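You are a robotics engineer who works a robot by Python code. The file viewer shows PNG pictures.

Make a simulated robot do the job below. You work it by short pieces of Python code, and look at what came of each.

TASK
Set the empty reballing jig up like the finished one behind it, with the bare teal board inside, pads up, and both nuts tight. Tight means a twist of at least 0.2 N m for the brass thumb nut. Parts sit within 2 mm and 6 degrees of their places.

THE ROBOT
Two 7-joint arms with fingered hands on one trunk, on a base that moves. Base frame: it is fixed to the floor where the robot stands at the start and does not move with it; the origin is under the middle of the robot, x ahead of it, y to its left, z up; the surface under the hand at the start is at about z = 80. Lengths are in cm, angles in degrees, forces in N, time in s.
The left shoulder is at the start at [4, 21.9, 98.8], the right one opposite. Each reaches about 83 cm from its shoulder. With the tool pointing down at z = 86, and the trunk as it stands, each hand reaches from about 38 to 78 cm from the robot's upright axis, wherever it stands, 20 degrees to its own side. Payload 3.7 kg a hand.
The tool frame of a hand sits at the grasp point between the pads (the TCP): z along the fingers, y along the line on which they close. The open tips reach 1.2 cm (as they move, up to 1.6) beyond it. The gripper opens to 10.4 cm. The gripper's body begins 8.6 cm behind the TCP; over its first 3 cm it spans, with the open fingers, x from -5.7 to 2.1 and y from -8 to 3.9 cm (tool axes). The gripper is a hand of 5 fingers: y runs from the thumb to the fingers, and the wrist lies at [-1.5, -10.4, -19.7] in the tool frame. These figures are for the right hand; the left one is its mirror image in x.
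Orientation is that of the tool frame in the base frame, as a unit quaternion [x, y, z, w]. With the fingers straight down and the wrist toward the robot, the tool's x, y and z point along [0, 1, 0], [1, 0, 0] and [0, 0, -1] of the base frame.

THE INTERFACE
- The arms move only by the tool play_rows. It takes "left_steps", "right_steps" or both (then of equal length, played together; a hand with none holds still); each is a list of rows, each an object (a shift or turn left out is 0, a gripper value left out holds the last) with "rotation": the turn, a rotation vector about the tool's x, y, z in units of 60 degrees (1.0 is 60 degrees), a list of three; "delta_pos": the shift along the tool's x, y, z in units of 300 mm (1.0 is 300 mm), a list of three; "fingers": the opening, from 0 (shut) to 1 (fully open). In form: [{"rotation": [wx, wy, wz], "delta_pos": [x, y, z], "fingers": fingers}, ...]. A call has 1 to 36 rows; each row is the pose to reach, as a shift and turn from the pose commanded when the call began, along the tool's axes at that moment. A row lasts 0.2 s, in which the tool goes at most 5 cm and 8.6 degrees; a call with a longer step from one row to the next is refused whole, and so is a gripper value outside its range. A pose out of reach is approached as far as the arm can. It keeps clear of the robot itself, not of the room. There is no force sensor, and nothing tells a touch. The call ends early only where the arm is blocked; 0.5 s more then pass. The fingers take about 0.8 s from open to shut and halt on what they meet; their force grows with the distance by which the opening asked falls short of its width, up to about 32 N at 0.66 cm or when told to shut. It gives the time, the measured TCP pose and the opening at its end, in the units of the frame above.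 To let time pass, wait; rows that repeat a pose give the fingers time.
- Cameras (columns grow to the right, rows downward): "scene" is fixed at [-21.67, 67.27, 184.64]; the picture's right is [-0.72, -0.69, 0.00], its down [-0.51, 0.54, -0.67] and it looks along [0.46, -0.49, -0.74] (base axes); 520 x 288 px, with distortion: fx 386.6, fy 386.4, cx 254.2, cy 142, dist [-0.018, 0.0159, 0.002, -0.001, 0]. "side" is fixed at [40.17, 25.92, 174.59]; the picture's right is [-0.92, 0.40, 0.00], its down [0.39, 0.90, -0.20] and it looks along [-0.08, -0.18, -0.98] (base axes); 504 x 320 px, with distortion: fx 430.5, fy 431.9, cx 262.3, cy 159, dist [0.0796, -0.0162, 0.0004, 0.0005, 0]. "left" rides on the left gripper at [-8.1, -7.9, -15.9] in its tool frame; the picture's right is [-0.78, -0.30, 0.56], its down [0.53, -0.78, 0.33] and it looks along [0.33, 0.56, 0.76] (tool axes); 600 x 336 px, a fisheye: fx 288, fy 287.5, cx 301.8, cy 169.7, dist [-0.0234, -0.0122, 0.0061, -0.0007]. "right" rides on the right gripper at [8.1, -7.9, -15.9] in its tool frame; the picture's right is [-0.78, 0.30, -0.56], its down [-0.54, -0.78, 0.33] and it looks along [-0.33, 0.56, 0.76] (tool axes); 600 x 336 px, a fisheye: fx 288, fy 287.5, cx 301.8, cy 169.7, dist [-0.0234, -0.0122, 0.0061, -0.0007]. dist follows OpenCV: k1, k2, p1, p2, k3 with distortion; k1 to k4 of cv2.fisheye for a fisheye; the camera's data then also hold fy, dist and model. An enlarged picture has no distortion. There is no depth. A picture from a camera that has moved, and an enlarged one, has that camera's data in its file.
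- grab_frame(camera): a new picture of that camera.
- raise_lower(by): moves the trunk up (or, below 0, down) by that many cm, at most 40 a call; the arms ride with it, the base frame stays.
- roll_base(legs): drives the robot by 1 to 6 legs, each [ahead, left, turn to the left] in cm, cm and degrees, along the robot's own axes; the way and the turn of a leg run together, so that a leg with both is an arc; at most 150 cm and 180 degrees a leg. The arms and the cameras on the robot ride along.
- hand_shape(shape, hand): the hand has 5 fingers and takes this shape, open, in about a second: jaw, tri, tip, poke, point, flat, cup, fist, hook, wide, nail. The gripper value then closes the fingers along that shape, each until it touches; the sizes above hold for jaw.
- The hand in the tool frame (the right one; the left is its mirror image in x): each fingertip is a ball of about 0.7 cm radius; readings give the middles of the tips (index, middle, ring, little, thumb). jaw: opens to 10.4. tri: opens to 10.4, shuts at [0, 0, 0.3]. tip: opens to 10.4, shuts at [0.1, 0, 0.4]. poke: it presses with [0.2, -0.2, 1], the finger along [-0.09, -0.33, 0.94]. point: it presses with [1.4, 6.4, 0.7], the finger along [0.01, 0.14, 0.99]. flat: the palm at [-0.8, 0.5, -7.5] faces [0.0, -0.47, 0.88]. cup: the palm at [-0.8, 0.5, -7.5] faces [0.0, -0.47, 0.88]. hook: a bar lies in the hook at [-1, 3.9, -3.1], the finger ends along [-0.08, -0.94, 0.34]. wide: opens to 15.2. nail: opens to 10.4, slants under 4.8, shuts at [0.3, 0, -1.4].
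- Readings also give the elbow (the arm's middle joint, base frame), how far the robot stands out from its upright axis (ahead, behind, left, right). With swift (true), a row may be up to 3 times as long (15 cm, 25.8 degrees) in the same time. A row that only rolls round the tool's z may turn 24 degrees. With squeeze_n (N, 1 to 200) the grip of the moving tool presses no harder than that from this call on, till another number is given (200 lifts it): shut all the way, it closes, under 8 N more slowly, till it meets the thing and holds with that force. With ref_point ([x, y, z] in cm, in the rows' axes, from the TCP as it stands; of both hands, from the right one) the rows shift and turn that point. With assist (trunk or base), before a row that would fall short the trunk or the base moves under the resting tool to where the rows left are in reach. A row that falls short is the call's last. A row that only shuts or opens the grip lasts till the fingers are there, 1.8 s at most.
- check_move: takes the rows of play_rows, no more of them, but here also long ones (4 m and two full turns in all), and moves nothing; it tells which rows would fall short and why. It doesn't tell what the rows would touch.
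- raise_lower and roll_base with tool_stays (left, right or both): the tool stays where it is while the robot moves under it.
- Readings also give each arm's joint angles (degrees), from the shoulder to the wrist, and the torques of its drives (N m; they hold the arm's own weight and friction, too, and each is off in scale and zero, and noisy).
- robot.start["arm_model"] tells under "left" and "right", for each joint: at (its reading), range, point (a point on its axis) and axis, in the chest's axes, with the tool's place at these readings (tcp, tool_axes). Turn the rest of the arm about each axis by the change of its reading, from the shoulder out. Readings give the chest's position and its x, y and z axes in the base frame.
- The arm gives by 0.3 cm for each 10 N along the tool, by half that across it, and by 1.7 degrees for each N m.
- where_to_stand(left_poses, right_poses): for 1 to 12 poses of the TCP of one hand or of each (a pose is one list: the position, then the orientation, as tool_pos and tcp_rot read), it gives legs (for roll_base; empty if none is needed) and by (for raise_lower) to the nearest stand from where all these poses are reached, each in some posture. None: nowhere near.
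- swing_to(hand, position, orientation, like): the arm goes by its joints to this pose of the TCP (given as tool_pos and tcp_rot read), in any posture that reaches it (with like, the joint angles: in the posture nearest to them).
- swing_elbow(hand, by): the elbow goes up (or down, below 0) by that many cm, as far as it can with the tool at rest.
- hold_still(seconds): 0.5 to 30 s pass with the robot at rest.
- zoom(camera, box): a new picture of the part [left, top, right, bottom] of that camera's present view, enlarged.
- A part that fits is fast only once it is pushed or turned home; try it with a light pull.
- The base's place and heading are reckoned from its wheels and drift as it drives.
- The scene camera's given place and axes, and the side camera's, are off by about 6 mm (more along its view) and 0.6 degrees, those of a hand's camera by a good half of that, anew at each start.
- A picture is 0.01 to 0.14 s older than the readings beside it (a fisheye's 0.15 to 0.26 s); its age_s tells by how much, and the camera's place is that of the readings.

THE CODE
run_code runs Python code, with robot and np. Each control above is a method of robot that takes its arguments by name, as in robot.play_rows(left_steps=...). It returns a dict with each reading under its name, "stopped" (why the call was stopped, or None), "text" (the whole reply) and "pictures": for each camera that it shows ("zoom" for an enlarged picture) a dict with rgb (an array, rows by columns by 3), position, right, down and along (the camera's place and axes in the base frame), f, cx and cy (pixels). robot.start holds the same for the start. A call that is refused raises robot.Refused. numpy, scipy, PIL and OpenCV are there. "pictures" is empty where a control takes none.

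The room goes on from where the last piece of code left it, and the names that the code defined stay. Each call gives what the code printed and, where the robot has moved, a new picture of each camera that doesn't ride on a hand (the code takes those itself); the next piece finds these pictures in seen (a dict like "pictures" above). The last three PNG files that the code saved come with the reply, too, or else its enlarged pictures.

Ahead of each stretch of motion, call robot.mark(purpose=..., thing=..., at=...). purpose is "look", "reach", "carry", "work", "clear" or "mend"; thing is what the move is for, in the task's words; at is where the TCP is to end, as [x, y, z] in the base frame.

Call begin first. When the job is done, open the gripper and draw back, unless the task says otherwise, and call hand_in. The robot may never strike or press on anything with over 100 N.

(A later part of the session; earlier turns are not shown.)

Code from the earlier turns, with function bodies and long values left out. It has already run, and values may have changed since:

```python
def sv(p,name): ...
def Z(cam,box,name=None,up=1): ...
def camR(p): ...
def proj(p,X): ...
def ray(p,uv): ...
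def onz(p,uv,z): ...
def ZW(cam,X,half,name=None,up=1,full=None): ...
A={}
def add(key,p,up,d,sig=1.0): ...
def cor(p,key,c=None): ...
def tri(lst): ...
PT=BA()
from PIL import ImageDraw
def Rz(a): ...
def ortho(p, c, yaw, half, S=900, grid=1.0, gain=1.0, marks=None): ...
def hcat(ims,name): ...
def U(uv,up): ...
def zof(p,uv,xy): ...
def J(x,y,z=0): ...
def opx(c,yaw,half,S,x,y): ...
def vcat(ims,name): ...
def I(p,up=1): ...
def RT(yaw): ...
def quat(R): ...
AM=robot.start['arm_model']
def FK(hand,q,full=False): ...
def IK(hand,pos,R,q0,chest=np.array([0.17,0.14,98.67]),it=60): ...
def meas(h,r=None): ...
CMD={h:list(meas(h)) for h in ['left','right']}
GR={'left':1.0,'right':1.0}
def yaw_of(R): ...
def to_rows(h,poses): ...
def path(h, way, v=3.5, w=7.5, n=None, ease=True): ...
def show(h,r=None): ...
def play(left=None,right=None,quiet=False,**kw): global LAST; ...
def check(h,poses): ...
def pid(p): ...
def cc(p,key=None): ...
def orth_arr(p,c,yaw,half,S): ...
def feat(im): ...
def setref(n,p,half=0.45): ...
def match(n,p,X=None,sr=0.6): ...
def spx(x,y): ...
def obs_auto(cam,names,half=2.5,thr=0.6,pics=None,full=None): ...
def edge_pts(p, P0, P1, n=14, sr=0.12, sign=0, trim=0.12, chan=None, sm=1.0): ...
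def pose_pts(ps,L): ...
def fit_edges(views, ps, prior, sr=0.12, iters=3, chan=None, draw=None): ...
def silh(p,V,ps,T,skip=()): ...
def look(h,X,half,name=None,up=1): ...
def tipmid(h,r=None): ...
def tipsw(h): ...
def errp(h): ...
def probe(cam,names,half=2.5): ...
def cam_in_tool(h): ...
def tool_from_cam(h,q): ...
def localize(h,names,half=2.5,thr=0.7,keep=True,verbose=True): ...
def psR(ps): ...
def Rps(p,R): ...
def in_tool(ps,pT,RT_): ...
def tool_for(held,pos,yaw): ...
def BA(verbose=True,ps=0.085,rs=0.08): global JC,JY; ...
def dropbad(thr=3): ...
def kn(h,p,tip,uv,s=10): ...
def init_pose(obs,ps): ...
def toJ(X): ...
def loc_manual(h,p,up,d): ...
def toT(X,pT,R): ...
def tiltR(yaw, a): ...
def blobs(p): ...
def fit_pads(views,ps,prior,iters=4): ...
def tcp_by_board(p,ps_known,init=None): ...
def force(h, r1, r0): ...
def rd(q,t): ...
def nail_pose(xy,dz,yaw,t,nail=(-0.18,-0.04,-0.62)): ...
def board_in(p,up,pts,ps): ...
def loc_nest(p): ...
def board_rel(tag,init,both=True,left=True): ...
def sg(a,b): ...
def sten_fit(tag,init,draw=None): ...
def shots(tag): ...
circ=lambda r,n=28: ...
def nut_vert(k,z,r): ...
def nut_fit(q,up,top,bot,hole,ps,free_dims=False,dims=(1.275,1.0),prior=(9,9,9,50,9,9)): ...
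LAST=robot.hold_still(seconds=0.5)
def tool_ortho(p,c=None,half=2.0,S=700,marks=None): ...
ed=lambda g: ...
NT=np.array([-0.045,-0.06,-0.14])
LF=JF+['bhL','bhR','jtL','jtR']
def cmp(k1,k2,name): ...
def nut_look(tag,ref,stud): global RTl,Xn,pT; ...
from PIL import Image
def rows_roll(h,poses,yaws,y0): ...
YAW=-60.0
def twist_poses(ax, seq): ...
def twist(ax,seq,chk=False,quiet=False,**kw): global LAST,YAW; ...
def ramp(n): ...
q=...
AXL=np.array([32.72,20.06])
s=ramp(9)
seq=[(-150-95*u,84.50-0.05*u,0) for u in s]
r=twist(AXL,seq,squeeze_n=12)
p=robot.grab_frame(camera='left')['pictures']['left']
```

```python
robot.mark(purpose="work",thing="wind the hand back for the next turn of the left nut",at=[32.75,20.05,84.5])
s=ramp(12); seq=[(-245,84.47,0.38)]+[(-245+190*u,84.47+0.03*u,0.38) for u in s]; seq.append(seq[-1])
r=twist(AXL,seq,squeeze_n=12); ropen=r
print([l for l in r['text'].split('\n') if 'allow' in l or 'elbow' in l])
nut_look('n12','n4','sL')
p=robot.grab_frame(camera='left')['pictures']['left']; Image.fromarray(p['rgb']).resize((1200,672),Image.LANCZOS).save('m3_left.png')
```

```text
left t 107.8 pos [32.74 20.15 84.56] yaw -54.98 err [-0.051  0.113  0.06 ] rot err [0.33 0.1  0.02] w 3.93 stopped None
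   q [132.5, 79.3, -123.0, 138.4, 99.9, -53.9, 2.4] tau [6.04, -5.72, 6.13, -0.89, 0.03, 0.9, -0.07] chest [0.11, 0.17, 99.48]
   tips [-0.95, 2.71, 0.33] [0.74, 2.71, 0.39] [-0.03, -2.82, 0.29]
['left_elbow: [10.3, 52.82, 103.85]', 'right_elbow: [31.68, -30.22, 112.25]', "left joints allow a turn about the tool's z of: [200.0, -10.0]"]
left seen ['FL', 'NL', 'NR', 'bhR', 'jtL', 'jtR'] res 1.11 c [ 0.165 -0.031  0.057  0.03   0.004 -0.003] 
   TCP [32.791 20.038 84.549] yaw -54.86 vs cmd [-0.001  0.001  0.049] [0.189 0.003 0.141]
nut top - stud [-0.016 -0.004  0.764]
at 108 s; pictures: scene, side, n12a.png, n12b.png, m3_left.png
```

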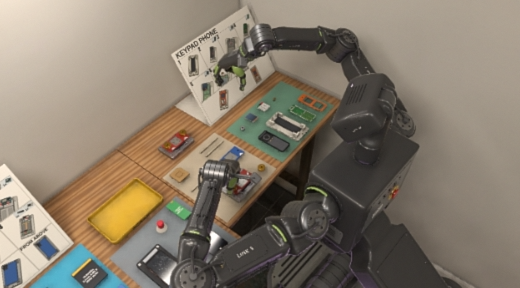

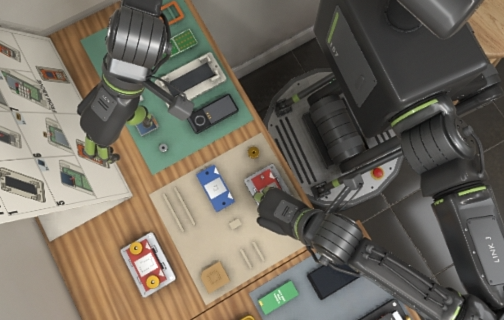

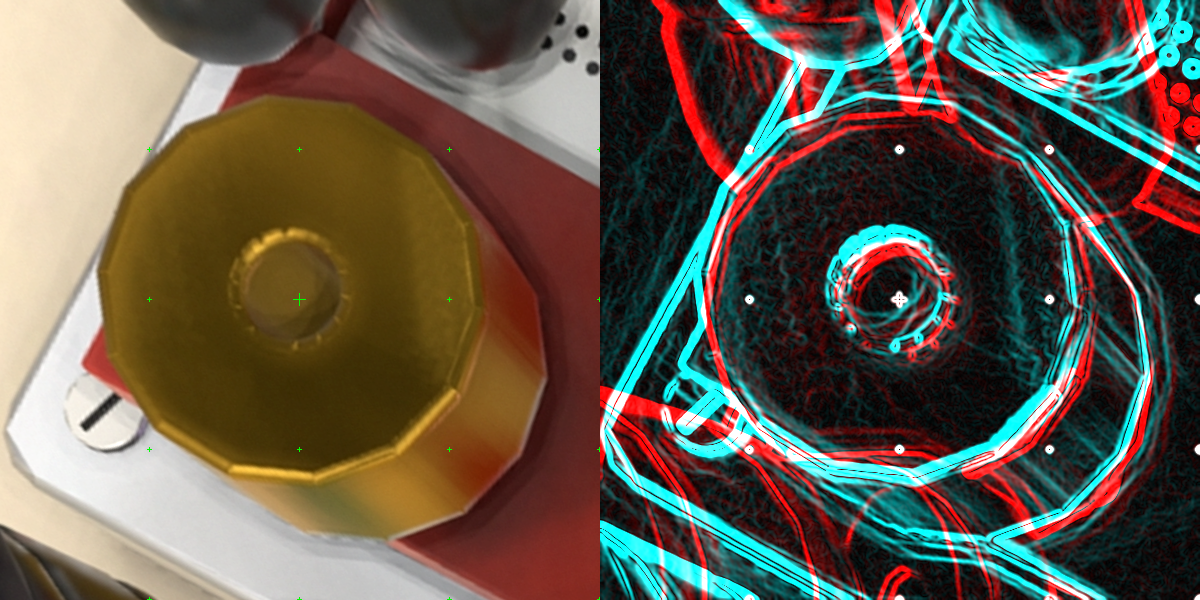

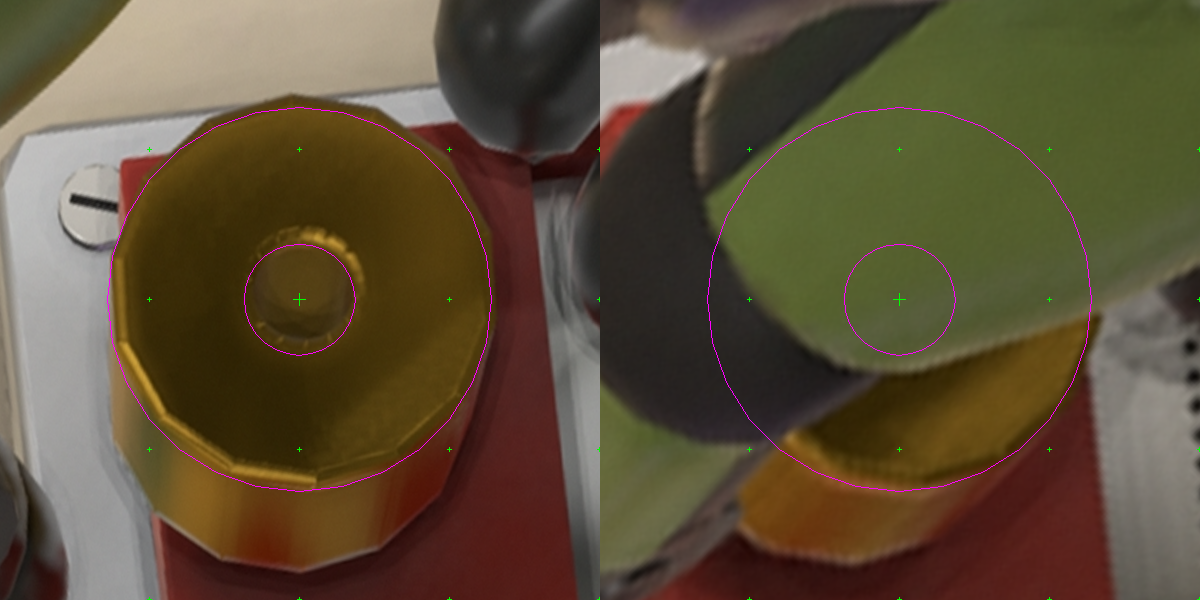

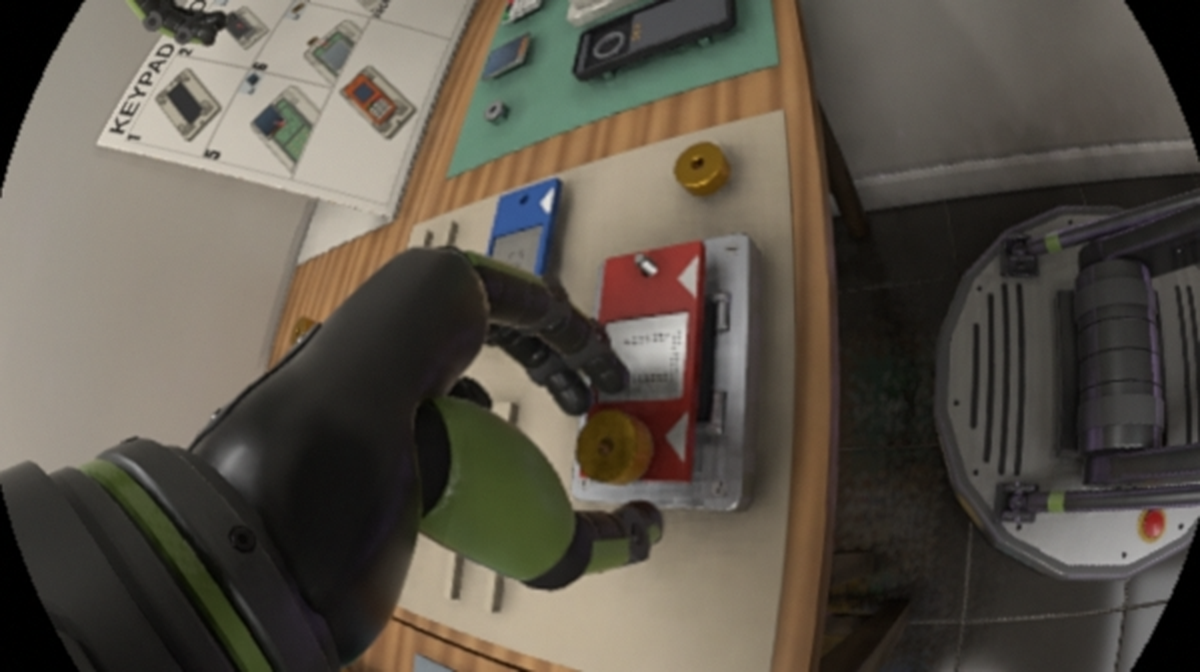

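```python
from scipy.ndimage import gaussian_filter, map_coordinates
from scipy.optimize import minimize
def nut_edges(p,x,y,z,ph,r=1.275,th=1.0):
    cam=np.array(p['position']); a=np.radians(ph+np.arange(15)*360/14)
    V=np.c_[x+r*np.cos(a),y+r*np.sin(a),np.full(15,z-0.03)]
    E=[]
    for i in range(14):
        m=(V[i]+V[i+1])/2; n=m-[x,y,z-0.03]
        E.append((V[i],V[i+1]))
        if n[:2]@(cam-m)[:2]>0: E.append((V[i]-[0,0,th-0.03],V[i+1]-[0,0,th-0.03]))
    return E
def nut_auto(p,xy,z0,zr=0.3,freexy=False,name=None,verbose=True):
    im=p['rgb'].astype(float); sc=p['f']/np.linalg.norm(np.array(p['position'])-np.r_[xy[:2],z0])  # px per cm
    sg=max(1.0,0.02*sc)
    gx=np.stack([gaussian_filter(im[...,c],sg,order=(0,1)) for c in range(3)]); gy=np.stack([gaussian_filter(im[...,c],sg,order=(1,0)) for c in range(3)])
    t=np.linspace(0.08,0.92,8)[:,None]
    def score(x,y,z,ph):
        E=nut_edges(p,x,y,z,ph); P=np.concatenate([a*(1-t)+b*t for a,b in E]); uv=proj(p,P).reshape(len(E),8,2)
        d=uv[:,-1]-uv[:,0]; n=np.c_[-d[:,1],d[:,0]]/np.linalg.norm(d,axis=1)[:,None]
        co=[uv[...,1].ravel(),uv[...,0].ravel()]
        g=np.stack([map_coordinates(gx[c],co,order=1).reshape(-1,8)*n[:,:1]+map_coordinates(gy[c],co,order=1).reshape(-1,8)*n[:,1:] for c in range(3)])
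        return np.sqrt(np.linalg.norm(g,axis=0)).mean()
    best=max(((score(xy[0],xy[1],z,ph),z,ph) for z in np.arange(z0-zr,z0+zr,0.03) for ph in np.arange(0,25.7,3.2)))
    if freexy:
        s=minimize(lambda v:-score(v[0],v[1],v[2],v[3]*30),[xy[0],xy[1],best[1],best[2]/30],method='Nelder-Mead',options=dict(initial_simplex=np.array([xy[0],xy[1],best[1],best[2]/30])+np.vstack([np.zeros(4),np.eye(4)*0.04]),xatol=1e-3,fatol=1e-4)); v=s.x*[1,1,1,30]
    else:
        s=minimize(lambda v:-score(xy[0],xy[1],v[0],v[1]*30),[best[1],best[2]/30],method='Nelder-Mead',options=dict(initial_simplex=np.array([best[1],best[2]/30])+np.vstack([np.zeros(2),np.eye(2)*0.03]),xatol=1e-3,fatol=1e-4)); v=np.r_[xy[0],xy[1],s.x[0],s.x[1]*30]
    v[3]%=360/14
    o=Image.fromarray(p['rgb']); d=ImageDraw.Draw(o)
    for a,b in nut_edges(p,*v): d.line([tuple(q) for q in proj(p,np.array([a,b]))],fill=(0,255,255))
    if name: o.save(name)
    if verbose: print('nut',np.round(v,3),'score %.2f'%-s.fun)
    return v,o
ims=[]
for k in ['L_n8','L_n9','L_n10','C_n10','L_n11','L_n12']:
    v,o=nut_auto(cc(A[k]),PT['sL'],PT['sL'][2]+0.9); print(k,'h %.3f'%(v[2]-PT['sL'][2]),'ph %.1f'%v[3]); ims.append(o.resize((450,450)))
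hcat(ims[:3],'fit1.png'); hcat(ims[3:],'fit2.png')
```

```text
nut [32.735 20.065 85.017 11.644] score 2.34
L_n8 h 1.092 ph 11.6
nut [32.735 20.065 84.896  8.077] score 2.41
L_n9 h 0.971 ph 8.1
nut [32.735 20.065 84.892 23.27 ] score 2.52
L_n10 h 0.967 ph 23.3
nut [32.735 20.065 84.925 21.82 ] score 3.35
C_n10 h 1.000 ph 21.8
nut [32.735 20.065 84.817  6.32 ] score 2.40
L_n11 h 0.892 ph 6.3
nut [32.735 20.065 84.854  4.577] score 3.09
L_n12 h 0.929 ph 4.6
at 108 s; pictures: fit1.png, fit2.png
```

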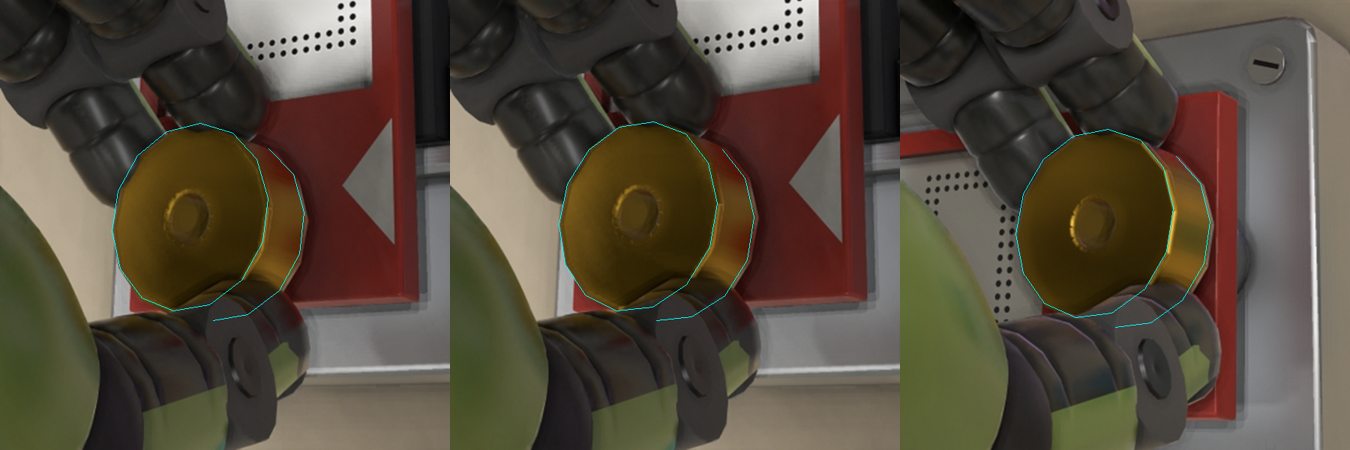

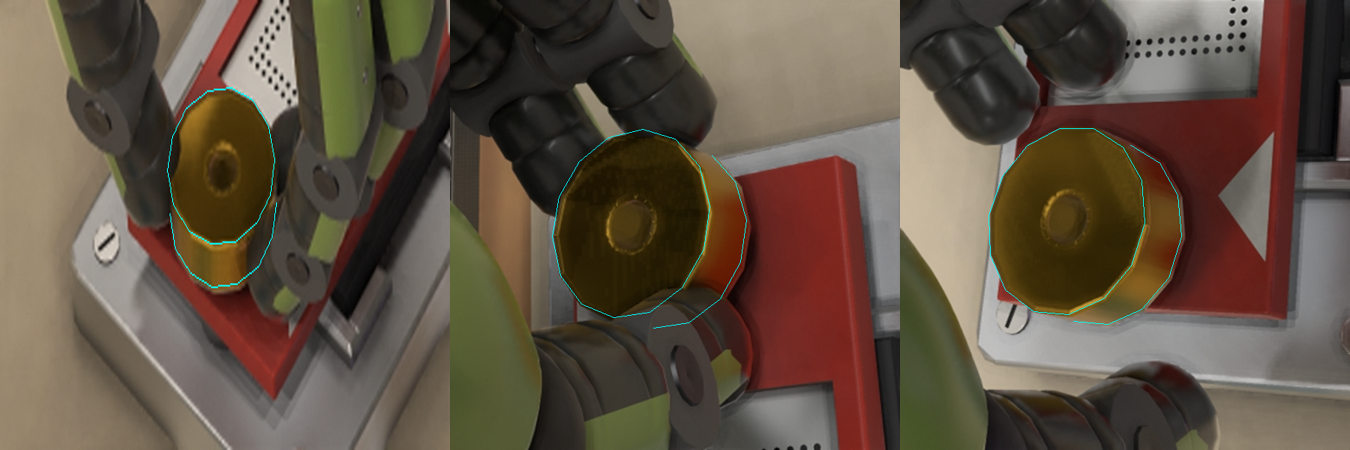

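```python
HIST=[]
def qlook(tag,stud,h0,save=False):
    pT,RTl=localize('left',LF,keep=False,verbose=False)
    A['L_'+tag]=look('left',PT[stud]+[0,0,h0-0.5],3.0)
    v,o=nut_auto(cc(A['L_'+tag]),PT[stud],PT[stud][2]+h0,verbose=False)
    print('  %s h %.3f ph %.1f  TCP-cmd'%(tag,v[2]-PT[stud][2],v[3]),np.round(pT-CMD['left'][0],2),'yaw %.1f'%yaw_of(RTl),'tau',LAST['left_joint torques'],'w',LAST['left_width'],'t',LAST['time'])
    HIST.append((tag,YAW,v[2]-PT[stud][2],v[3]))
    return v[2]-PT[stud][2],o
def stroke(ax,y1,z0,z1,sq=12,n=14,side='left'):
    y0=YAW; robot.mark(purpose="work",thing="screw the brass thumb nut down on the %s stud"%side,at=[float(ax[0]),float(ax[1]),float(z1)])
    s=ramp(n); seq=([(y0,CMD['left'][0][2],0)] if GR['left']>0 else [])+[(y0+(y1-y0)*u,z0+(z1-z0)*u,0) for u in s]; seq.append(seq[-1])
    return twist(ax,seq,quiet=True,squeeze_n=sq)
def back(ax,y1,z1,n=12,g=0.36,side='left'):
    y0=YAW; z0=CMD['left'][0][2]; robot.mark(purpose="work",thing="wind the hand back for the next turn of the %s nut"%side,at=[float(ax[0]),float(ax[1]),float(z1)])
    s=ramp(n); seq=[(y0,z0,g)]+[(y0+(y1-y0)*u,z0+(z1-z0)*u,g) for u in s]; seq.append(seq[-1])
    return twist(ax,seq,quiet=True)
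r=stroke(AXL,-245,84.50,84.46); h,o1=qlook('n13','sL',0.87); print(r['left_joint angles'])
if not r['stopped']:
    r=back(AXL,-55,84.5); h,o2=qlook('n14','sL',0.87); print(r['left_joint angles'])
    hcat([o1,o2],'st2.png')
```

```text
n13 h 0.748 ph 3.2  TCP-cmd [-0.03  0.01  0.02] yaw 116.2 tau [10.58, -1.43, 4.83, -0.65, 0.78, -1.29, -0.12] w 1.6 t 111.8
[119.0, 32.0, -113.0, 119.6, 118.1, -109.2, -165.3]
  n14 h 0.877 ph 1.8  TCP-cmd [0.03 0.   0.  ] yaw -55.0 tau [5.83, -5.69, 6.01, -1.32, 0.05, 0.77, -0.02] w 3.85 t 115.8
[131.7, 79.6, -122.4, 138.5, 99.5, -53.7, 2.3]
at 116 s; pictures: scene, side, st2.png
```

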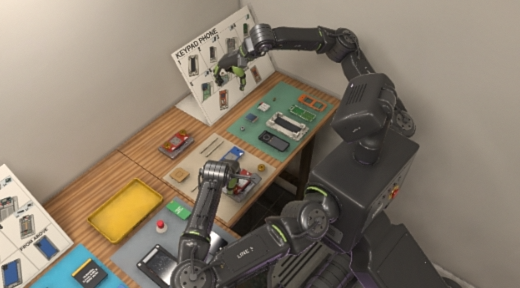

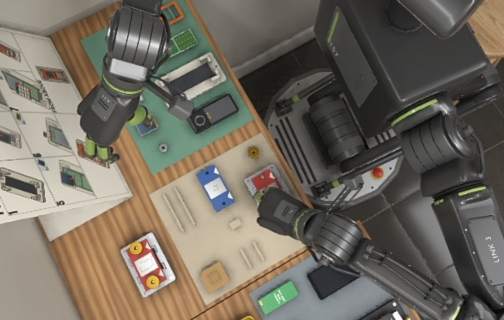

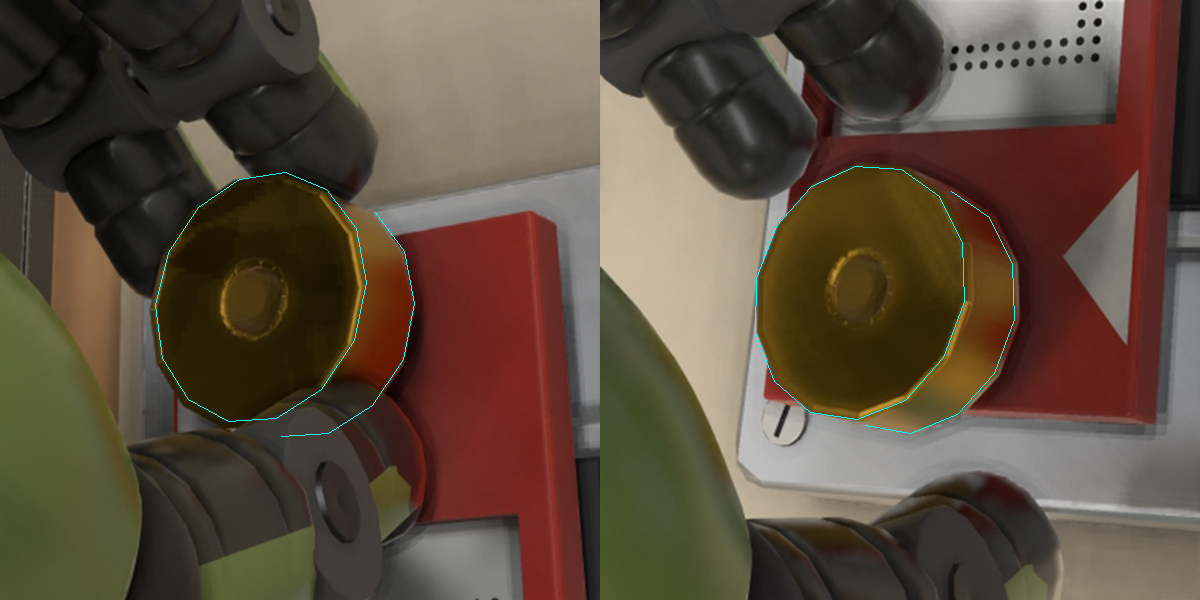

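```python
hprev=0.877; ims=[]
for k in range(3):
    z=CMD['left'][0][2]
    r=stroke(AXL,-245,z,z-0.04); t7=r['left_joint torques'][6]; print('stroke tau',r['left_joint torques'],'w',r['left_width'])
    if r['stopped'] or abs(t7)>0.22: break
    r=back(AXL,-55,z-0.03); h,o=qlook('n%d'%(15+k),'sL',hprev-0.05); ims.append(o.resize((450,450)))
    if r['stopped'] or hprev-h<0.02: break
    hprev=h
hcat(ims,'st3.png')
```

```text
stroke tau [11.48, -1.16, 5.01, -0.55, 0.8, -1.36, -0.09] w 1.68
  n15 h 0.821 ph 2.3  TCP-cmd [-0.02  0.01  0.01] yaw -55.1 tau [6.11, -5.62, 5.92, -1.18, 0.01, 0.89, 0.03] w 3.78 t 123.9
stroke tau [11.97, -0.29, 4.8, -1.24, 0.2, -1.56, -0.03] w 1.67
  n16 h 0.765 ph 0.7  TCP-cmd [ 0.11  0.05 -0.02] yaw -55.6 tau [6.7, -5.87, 6.15, -1.08, -0.01, 0.75, 0.0] w 3.8 t 131.8
stroke tau [11.09, -0.75, 4.94, -0.94, 0.24, -1.46, -0.01] w 1.96
  n17 h 0.721 ph 20.0  TCP-cmd [ 0.01 -0.01  0.02] yaw -55.1 tau [5.95, -5.75, 6.12, -1.46, -0.05, 0.92, 0.03] w 3.78 t 140.1
at 140 s; pictures: scene, side, st3.png
```

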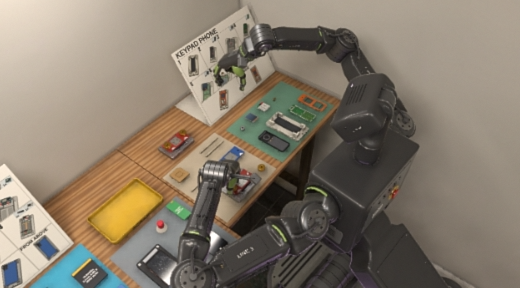

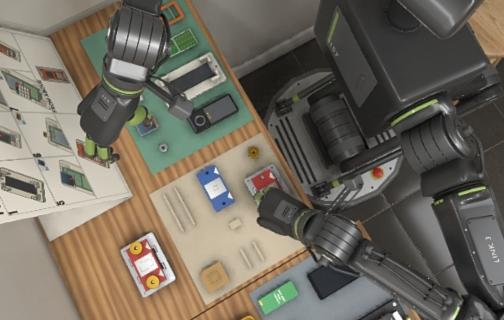

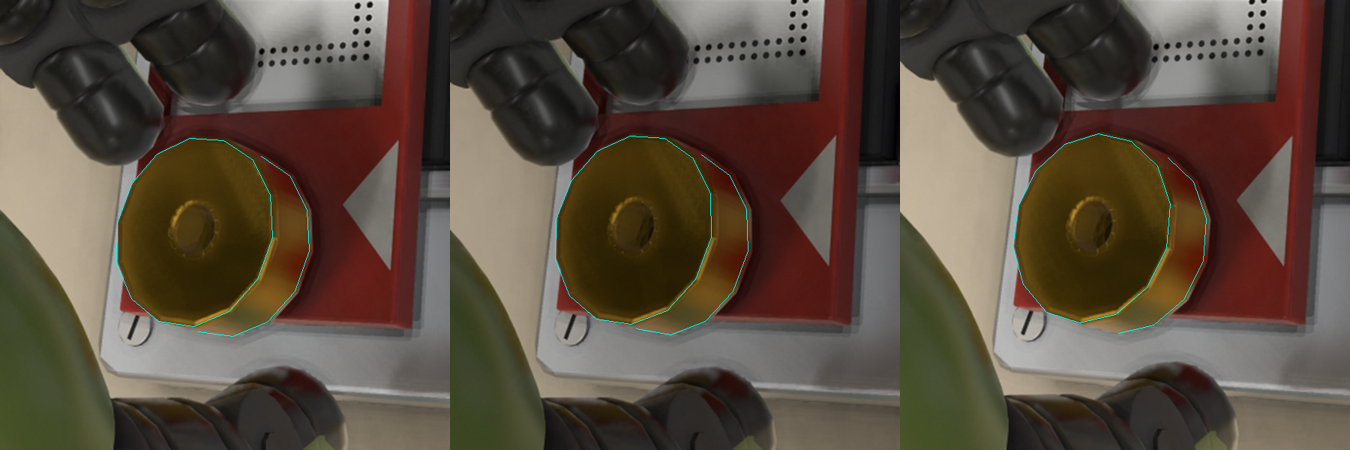

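```python
hprev=0.721; ims=[]
for k in range(2):
    z=CMD['left'][0][2]
    r=stroke(AXL,-245,z,z-0.04); t7=r['left_joint torques'][6]; print('stroke tau',r['left_joint torques'],'w',r['left_width'],r['left_fingertips'])
    hh,o=qlook('e%d'%(18+k),'sL',hprev-0.05); ims.append(o.resize((400,400)))
    if r['stopped'] or abs(t7)>0.2: break
    r=back(AXL,-55,z-0.03); h,o=qlook('n%d'%(18+k),'sL',hprev-0.05); ims.append(o.resize((400,400)))
    if r['stopped'] or hprev-h<0.02: break
    hprev=h
hcat(ims,'st4.png')
```

```text
stroke tau [12.21, -0.43, 5.14, -1.4, 0.52, -1.34, 0.01] w 1.67 [[-0.87, 1.47, 0.44], [0.81, 1.29, 0.36], [2.52, -0.44, -6.65], [3.69, -0.5, -7.08], [0.01, -1.8, 0.25]]
  e18 h 0.512 ph 13.1  TCP-cmd [-0.07  0.09  0.01] yaw 115.0 tau [12.21, -0.43, 5.14, -1.4, 0.52, -1.34, 0.01] w 1.67 t 144.6
  n18 h 0.674 ph 14.2  TCP-cmd [ 0.02  0.   -0.04] yaw -54.9 tau [5.86, -4.73, 5.72, -1.13, 0.08, 0.91, -0.07] w 3.76 t 148.8
stroke tau [12.14, -1.1, 5.12, -1.11, 1.1, -1.33, -0.17] w 1.78 [[-0.87, 1.42, 0.5], [0.85, 1.47, 0.3], [2.45, -0.49, -6.56], [3.73, -0.55, -7.04], [-0.11, -1.89, 0.32]]
  e19 h 0.583 ph 11.4  TCP-cmd [-0.05  0.08 -0.02] yaw 115.0 tau [12.14, -1.1, 5.12, -1.11, 1.1, -1.33, -0.17] w 1.78 t 152.9
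  n19 h 0.621 ph 6.5  TCP-cmd [ 0.01 -0.05  0.06] yaw -54.9 tau [5.9, -5.47, 5.61, -1.58, 0.07, 0.86, -0.04] w 3.66 t 157.1
at 157 s; pictures: scene, side, st4.png
```

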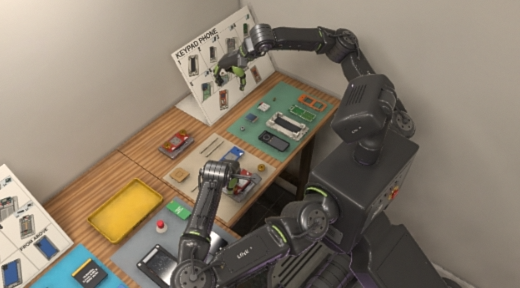

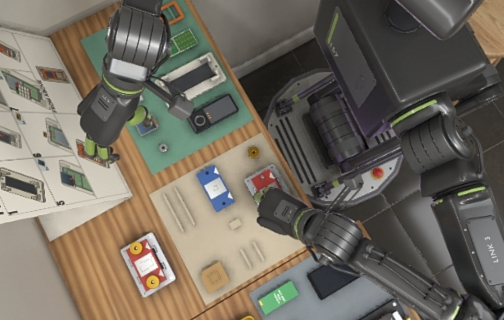

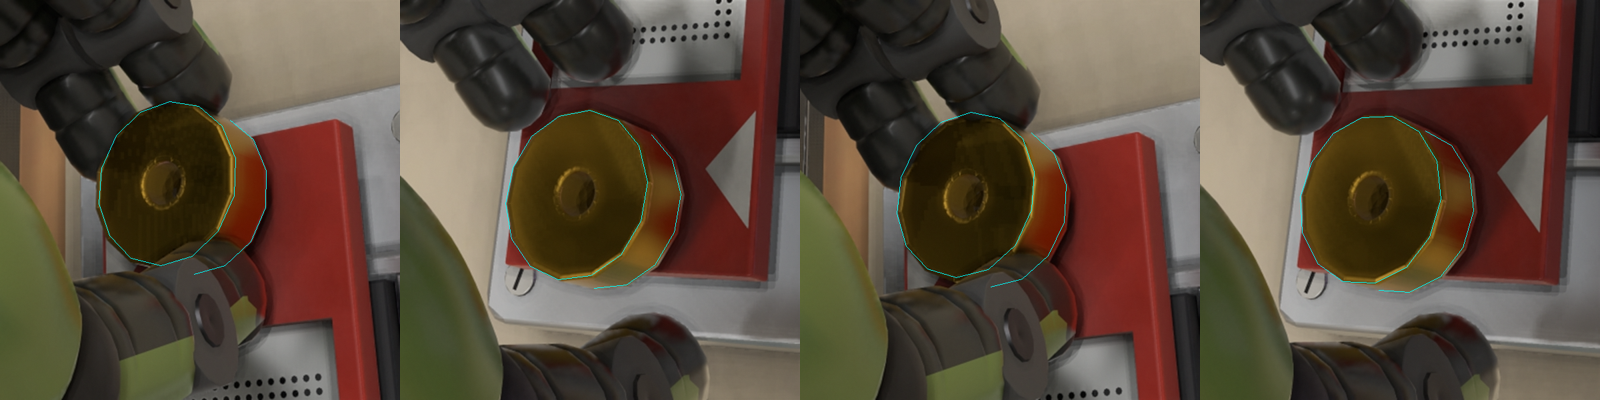

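```python
def wrench(r1,r0):
    q=r1['left_joint angles']; T,Rt,P,Ax=FK('left',q,True); Jv=np.cross(Ax,(T-P)/100)
    d=np.array(r1['left_joint torques'])-np.array(r0['left_joint torques']); W=1/np.array([.4,.6,.4,.4,.1,.1,.04])
    M=np.vstack([np.c_[Jv,Ax]*W[:,None],np.diag([1/8.,1/8.,1/10.,1/.05,1/.05,1/1.])]); return np.linalg.lstsq(M,np.r_[d*W,np.zeros(6)],rcond=None)[0]
T,Rt,P,Ax=FK('left',LAST['left_joint angles'],True); print('J7 axis',Ax[6],'lever',np.cross(Ax[6],(T-P[6])))
ims=[]; z=CMD['left'][0][2]; ph0=6.5; y0=YAW
for k,y1 in enumerate([-120,-185,-245]):
    r=stroke(AXL,y1,CMD['left'][0][2],CMD['left'][0][2]-0.01,n=6); t7=r['left_joint torques'][6]
    hh,o=qlook('e20_%d'%k,'sL',0.6); ims.append(o.resize((450,450))); print('   expected ph %.1f'%((ph0+y1-y0)%(360/14)), r['left_fingertips'][0],r['left_fingertips'][1],r['left_fingertips'][4])
    if r['stopped'] or t7<-0.2: break
hcat(ims,'st5.png')
```

```text
J7 axis [-0.346  0.488  0.802] lever [-2.205 -3.006  0.878]
  e20_0 h 0.622 ph 9.8  TCP-cmd [-0.08  0.13  0.21] yaw -118.6 tau [9.31, -3.47, 6.7, -1.16, 0.92, 0.19, -0.07] w 1.62 t 159.5
   expected ph 18.6 [-0.88, 1.35, 0.41] [0.92, 1.62, 0.34] [-0.03, -1.74, 0.36]
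  e20_1 h 0.576 ph 6.9  TCP-cmd [-0.05  0.11  0.06] yaw 174.7 tau [12.52, -2.4, 6.88, -0.95, 1.46, -0.59, -0.03] w 1.64 t 161.1
   expected ph 5.1 [-0.88, 1.35, 0.41] [0.92, 1.45, 0.34] [-0.14, -1.81, 0.24]
  e20_2 h 0.510 ph 24.5  TCP-cmd [ 0.01  0.05 -0.02] yaw 114.9 tau [10.77, -0.92, 4.83, -0.26, 1.24, -1.19, -0.14] w 1.64 t 162.7
   expected ph 22.2 [-0.88, 1.35, 0.41] [0.95, 1.38, 0.24] [-0.17, -1.8, 0.28]
at 163 s; pictures: scene, side, st5.png
```

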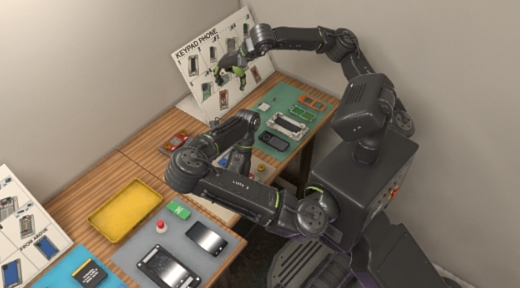

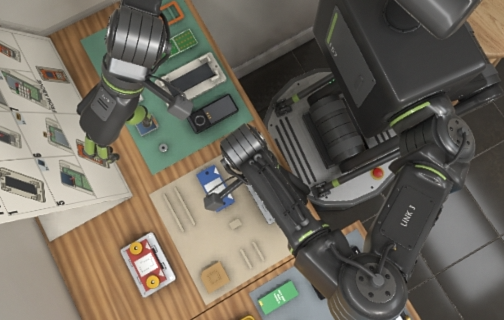

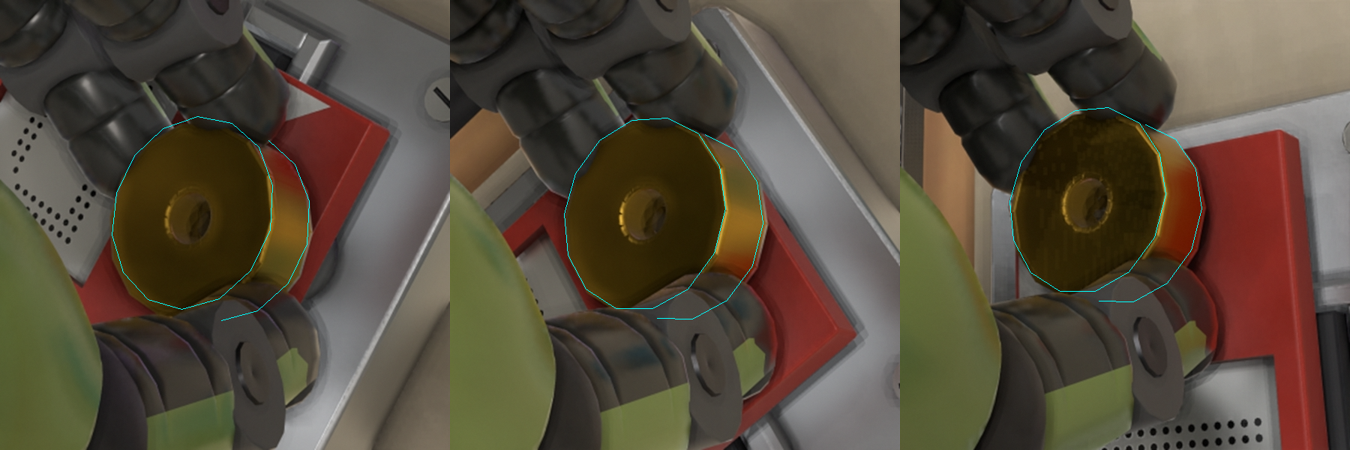

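```python
def release(ax,g=0.36):
    rg=LAST; r=twist(ax,[(YAW,CMD['left'][0][2],g)],quiet=True); print('wrench by hand',np.round(wrench(rg,r),2),'free tau',r['left_joint torques']); return r
def back2(ax,y1,z1,n=12,g=0.36,side='left'):
    y0=YAW; z0=CMD['left'][0][2]; robot.mark(purpose="work",thing="wind the hand back for the next turn of the %s nut"%side,at=[float(ax[0]),float(ax[1]),float(z1)])
    release(ax,g)
    s=ramp(n); seq=[(y0+(y1-y0)*u,z0+(z1-z0)*u,g) for u in s]; seq.append(seq[-1])
    return twist(ax,seq,quiet=True)
r=back2(AXL,-55,84.36); h,o=qlook('n20','sL',0.57); o.save('st6.png')
```

```text
wrench by hand [-5.2   1.1   0.36  0.01 -0.   -0.05] free tau [11.8, -0.49, 5.05, -1.67, 0.19, -0.75, 0.0]
  n20 h 0.588 ph 3.7  TCP-cmd [ 0.02 -0.05 -0.02] yaw -54.9 tau [6.18, -4.82, 5.83, -1.5, 0.08, 0.75, -0.03] w 3.73 t 167.3
at 167 s; pictures: scene, side, st6.png
```

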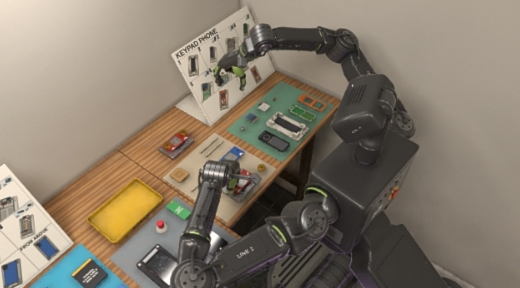

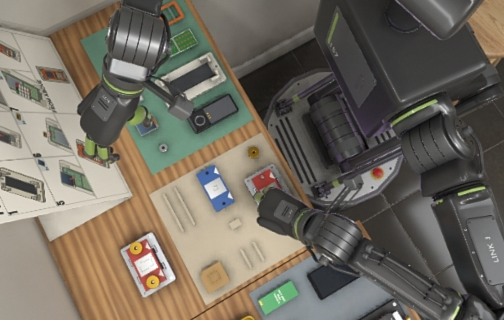

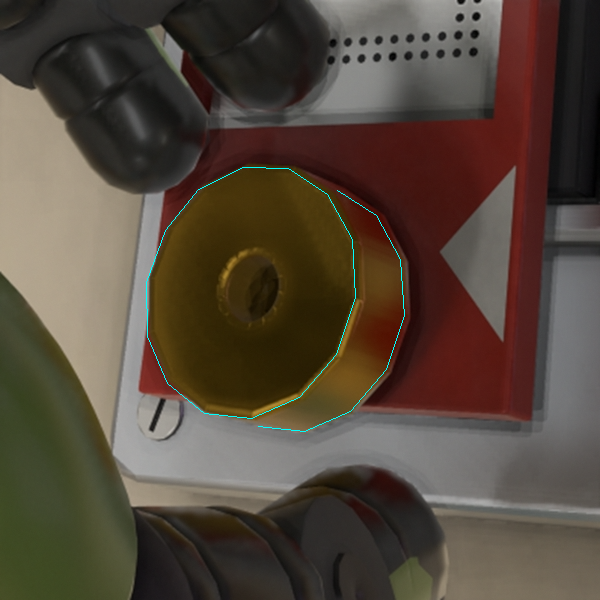

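```python
ims=[]; ph0=3.7; y0=YAW; rop=LAST
for k,y1 in enumerate([-105,-155,-200,-245]):
    r=stroke(AXL,y1,CMD['left'][0][2],CMD['left'][0][2]-0.008,n=6); t7=r['left_joint torques'][6]
    hh,o=qlook('e21_%d'%k,'sL',0.57); ims.append(o.resize((400,400))); print('   expected ph %.1f'%((ph0+y1-y0)%(360/14)), r['left_fingertips'][0],r['left_fingertips'][1],r['left_fingertips'][4])
    if r['stopped'] or t7<-0.17: break
hcat(ims,'st7.png')
```

```text
e21_0 h 0.572 ph 4.4  TCP-cmd [-0.16  0.03 -0.01] yaw -105.0 tau [8.44, -4.73, 7.16, -1.16, 0.88, 0.99, -0.24] w 1.72 t 170.0
   expected ph 5.1 [-0.89, 1.48, 0.42] [1.04, 1.45, 0.28] [-0.39, -1.58, 0.36]
at 170 s; pictures: scene, side, st7.png
```

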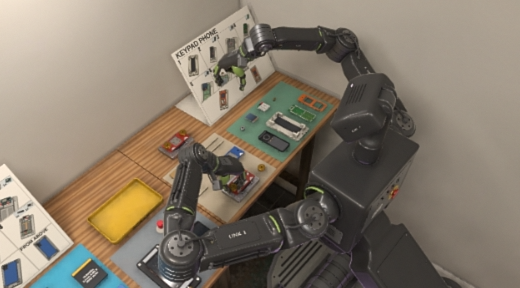

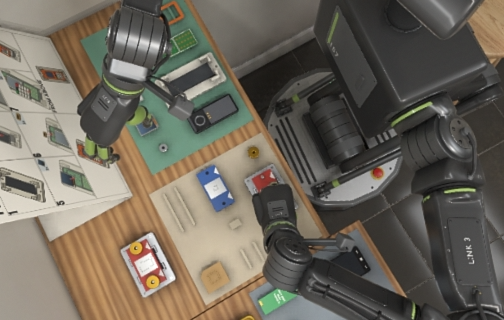

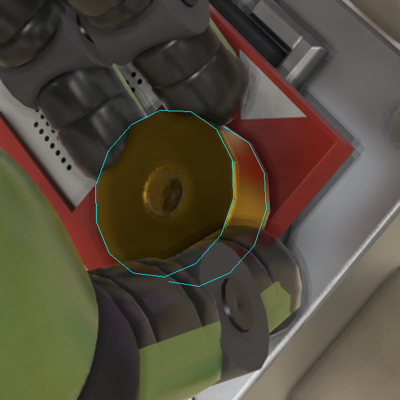

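```python
rseat=LAST
for k in range(4):
    g=robot.grab_frame(camera='left'); print(g.get('left_joint torques'), list(g.keys())[:6])
FREE=[([98.9,80.5,-86.8,136.5,102.0,-60.5,-4.1],[0.09,0.67,-0.03]),
([132.5,79.3,-123.0,138.4,99.9,-53.9,2.4],[0.03,0.9,-0.07]),([131.7,79.6,-122.4,138.5,99.5,-53.7,2.3],[0.05,0.77,-0.02]),([131.7,79.6,-122.4,138.5,99.5,-53.7,2.3],[0.01,0.89,0.03]),([131.7,79.6,-122.4,138.5,99.5,-53.7,2.3],[-0.01,0.75,0.0]),([131.7,79.6,-122.4,138.5,99.5,-53.7,2.3],[0.08,0.86,-0.04]),
([119.0,32.0,-113.0,119.6,118.1,-109.2,-165.3],[0.19,-0.75,0.0])]
def wgeo(q):
    T,Rt,P,Ax=FK('left',q,True); return Ax[4:]@Rt,(T-P[5])@Rt/100,(P[4:]-P[5])@Rt
print(wgeo(FREE[0][0]))
def fitG():
    M=[];b=[]
    for q,t in FREE:
        a,r_,_=wgeo(q)
        for i in range(3): M.append(np.r_[a[i,:2],np.eye(3)[i]]); b.append(t[i])
    M=np.vstack([M,np.c_[np.zeros((3,2)),np.eye(3)*0.3]]); b=np.r_[b,0,0,0]
    x=np.linalg.lstsq(M,b,rcond=None)[0]; print('G',x,'res',np.round(M@x-b,2)); return x
GW=fitG()
def twist_torque(q,tau):
    a,r_,_=wgeo(q); d=np.array(tau[-3:])-(a[:,:2]@GW[:2]+GW[2:]); Mw=np.linalg.solve(a,d)
    Mz=Mw@r_/r_[2]; F=np.cross(Mw-[0,0,Mz],r_)/(r_@r_); return round(float(Mz),2),np.round(F,1)
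print('now',twist_torque(rseat['left_joint angles'],rseat['left_joint torques']))
q245=[119.0,32.0,-113.0,119.6,118.1,-109.2,-165.3]
for t in [[0.64,-1.05,-0.04],[0.78,-1.29,-0.12],[0.8,-1.36,-0.09],[0.2,-1.56,-0.03],[0.24,-1.46,-0.01],[0.52,-1.34,0.01],[1.1,-1.33,-0.17],[1.24,-1.19,-0.14]]: print(twist_torque(q245,t))
print(twist_torque([97.1,54.6,-89.1,109.2,133.1,-96.9,-90.9],[1.0,-0.4,0.13]))
A['L_z1']=look('left',PT['sL']+[0,0,0.4],2.2); A['C_z1']=look('scene',PT['sL']+[0,0,0],2.5)
hcat([ortho(cc(A[k]),PT['sL']+[0,0,0.57],0,1.6,500,gain=1.6) for k in ('L_n20','L_z1','C_z1')],'st8.png')
```

```text
None ['stopped', 'text', 'taken', 'pictures']
None ['stopped', 'text', 'taken', 'pictures']
None ['stopped', 'text', 'taken', 'pictures']
None ['stopped', 'text', 'taken', 'pictures']
(array([[-0.062, -0.99 ,  0.129],
       [-0.997,  0.057, -0.043],
       [-0.   , -0.602, -0.799]]), array([-0.015,  0.105,  0.197]), array([[ -1.246, -19.7  ,   2.575],
       [  0.   ,   0.   ,   0.   ],
       [ -0.004,   3.313,   4.396]]))
G [-0.789 -0.032  0.024  0.018 -0.037] res [ 0.01  0.13  0.01 -0.   -0.09  0.05 -0.02  0.04  0.    0.02 -0.08 -0.05  0.04  0.06 -0.02 -0.05 -0.05  0.02 -0.01 -0.   -0.02  0.01  0.01 -0.01]
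now (0.21, array([ 2.5,  2.3, -1. ]))
(-0.01, array([ 1.7,  1.7, -0.8]))
(0.09, array([ 2.2,  2.7, -1.3]))
(0.06, array([ 2.2,  3. , -1.4]))
(0.11, array([-0.6,  3.1, -1.7]))
(0.07, array([-0.4,  2.8, -1.5]))
(-0.02, array([ 0.8,  2.6, -1.3]))
(0.1, array([ 3.6,  3.2, -1.5]))
(0.02, array([ 4.2,  2.9, -1.2]))
(-0.08, array([-1.9,  0.8, -0.6]))
at 170 s; pictures: st8.png
```

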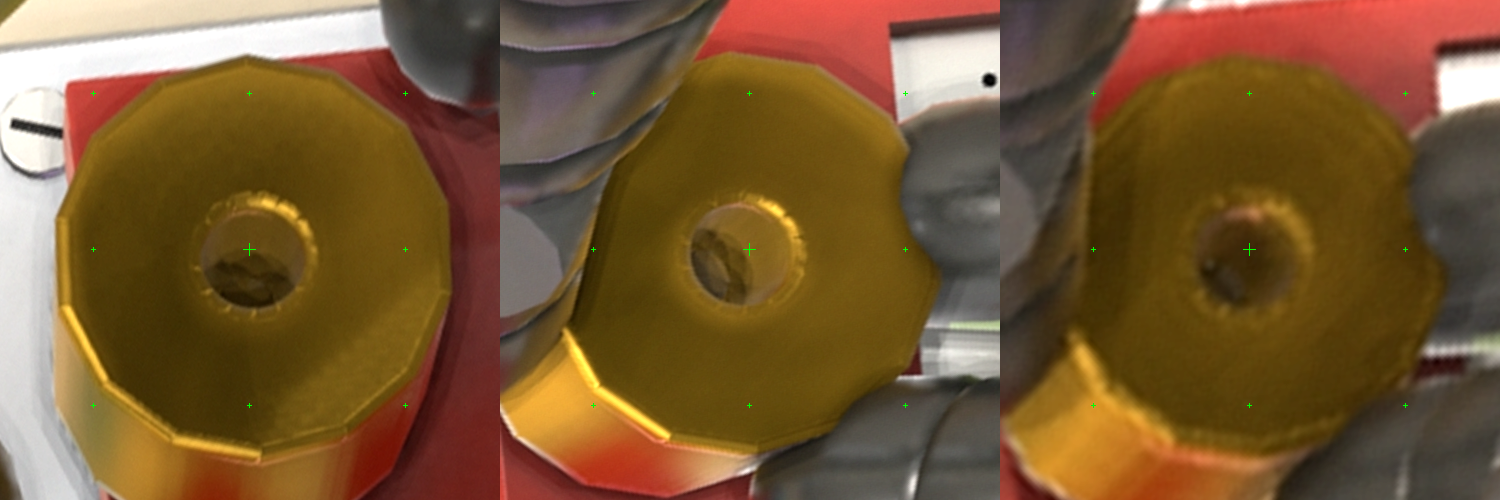

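```python
robot.mark(purpose="work",thing="tighten the brass thumb nut on the left stud",at=[32.75,20.05,84.35])
z=CMD['left'][0][2]
r=twist(AXL,[(-105,z,0),(-109,z,0),(-114,z,0),(-119,z,0),(-119,z,0)],squeeze_n=22)
print(twist_torque(r['left_joint angles'],r['left_joint torques']))
hh,o=qlook('e22','sL',0.57)
A['L_z2']=look('left',PT['sL']+[0,0,0.4],2.2); A['C_z2']=look('scene',PT['sL']+[0,0,0],2.5)
for k in ('C_z1','C_z2','L_z1','L_z2'): v,_=nut_auto(cc(A[k]),PT['sL'],PT['sL'][2]+0.57,zr=0.15,freexy=True)
hcat([ortho(cc(A[k]),PT['sL']+[0,0,0.57],0,1.6,400,gain=1.6) for k in ('L_z1','L_z2','C_z1','C_z2')],'st9.png')
```

```text
left t 171.2 pos [32.66 20.27 84.31] yaw -118.96 err [-0.07   0.284 -0.042] rot err [0.11 0.44 0.04] w 1.53 stopped None
   q [117.2, 63.1, -113.9, 115.9, 136.8, -74.2, -75.4] tau [9.53, -4.61, 7.14, -0.64, 1.35, 0.94, -0.33] chest [0.22, 0.11, 99.55]
   tips [-0.94, 1.29, 0.28] [0.92, 1.45, 0.3] [-0.39, -1.58, 0.36]
(0.32, array([ 3.3,  3.5, -1.6]))
  e22 h 0.599 ph 16.7  TCP-cmd [-0.15  0.16  0.05] yaw -117.9 tau [9.53, -4.61, 7.14, -0.64, 1.35, 0.94, -0.33] w 1.53 t 171.2
nut [31.487 21.134 86.757  9.575] score 2.86
nut [32.722 20.058 84.535 21.767] score 2.41
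nut [32.708 20.094 84.473  3.983] score 2.13
nut [32.736 20.127 84.603 17.262] score 1.86
at 171 s; pictures: scene, side, st9.png
```

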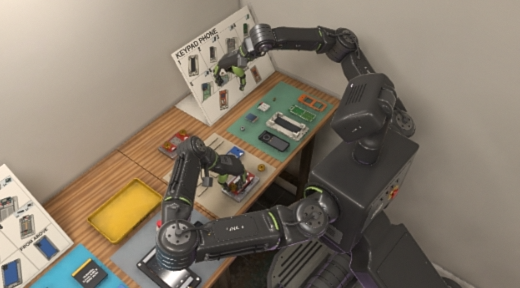

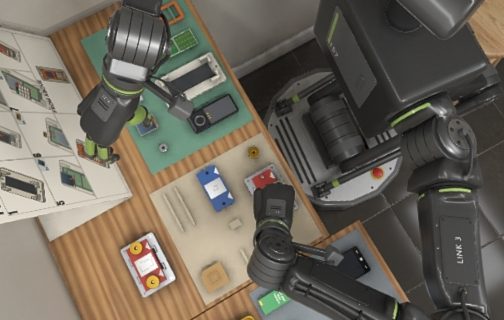

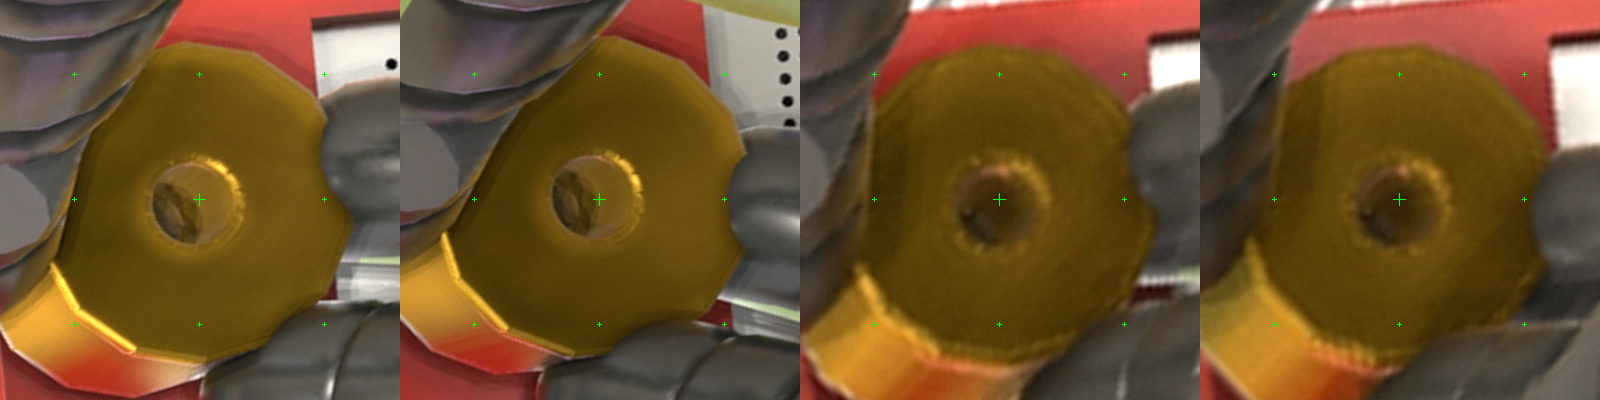

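```python
robot.mark(purpose="work",thing="tighten the brass thumb nut on the left stud",at=[32.75,20.05,84.35])
z=CMD['left'][0][2]
r=twist(AXL,[(-122.5,z,0),(-126,z,0),(-126,z,0)],squeeze_n=22); rt1=r
print(twist_torque(r['left_joint angles'],r['left_joint torques']))
hh,o=qlook('e23','sL',0.57)
A['L_z3']=look('left',PT['sL']+[0,0,0.4],2.2); A['C_z3']=look('scene',PT['sL']+[0,0,0],2.5)
for k in ('C_z3','L_z3'): v,_=nut_auto(cc(A[k]),PT['sL'],PT['sL'][2]+0.57,zr=0.1)
hcat([ortho(cc(A[k]),PT['sL']+[0,0,0.57],0,1.6,400,gain=1.6) for k in ('L_z2','L_z3','C_z2','C_z3')],'st10.png')
probe('scene',['NL','NR','FR','jtR'])
p=robot.grab_frame(camera='left')['pictures']['left']; Image.fromarray(p['rgb']).resize((1200,672),Image.LANCZOS).save('m4_left.png')
```

```text
left t 172.2 pos [32.67 20.12 84.32] yaw -126.00 err [-0.051  0.135 -0.032] rot err [-0.    0.36 -0.  ] w 1.47 stopped None
   q [115.5, 60.6, -112.5, 113.7, 138.0, -78.0, -81.2] tau [9.8, -3.42, 7.01, 0.3, 1.57, 0.61, -0.27] chest [0.25, 0.09, 99.55]
   tips [-0.88, 1.41, 0.39] [0.92, 1.45, 0.3] [0.66, -1.63, 0.17]
(0.29, array([ 2.4,  3.7, -1.8]))
  e23 h 0.602 ph 15.7  TCP-cmd [-0.09  0.08 -0.  ] yaw -125.9 tau [9.8, -3.42, 7.01, 0.3, 1.57, 0.61, -0.27] w 1.47 t 172.2
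nut [32.735 20.065 84.419 14.498] score 2.69
nut [32.735 20.065 84.518 15.303] score 2.03
scene NL 0.97 [-0.017 -0.015  0.   ]
scene NR 0.96 [-0.005 -0.022  0.   ]
scene FR 0.43 [ 0.399 -0.108  0.   ]
scene jtR 0.96 [-0.149  0.007  0.   ]
at 172 s; pictures: scene, side, st10.png, m4_left.png
```

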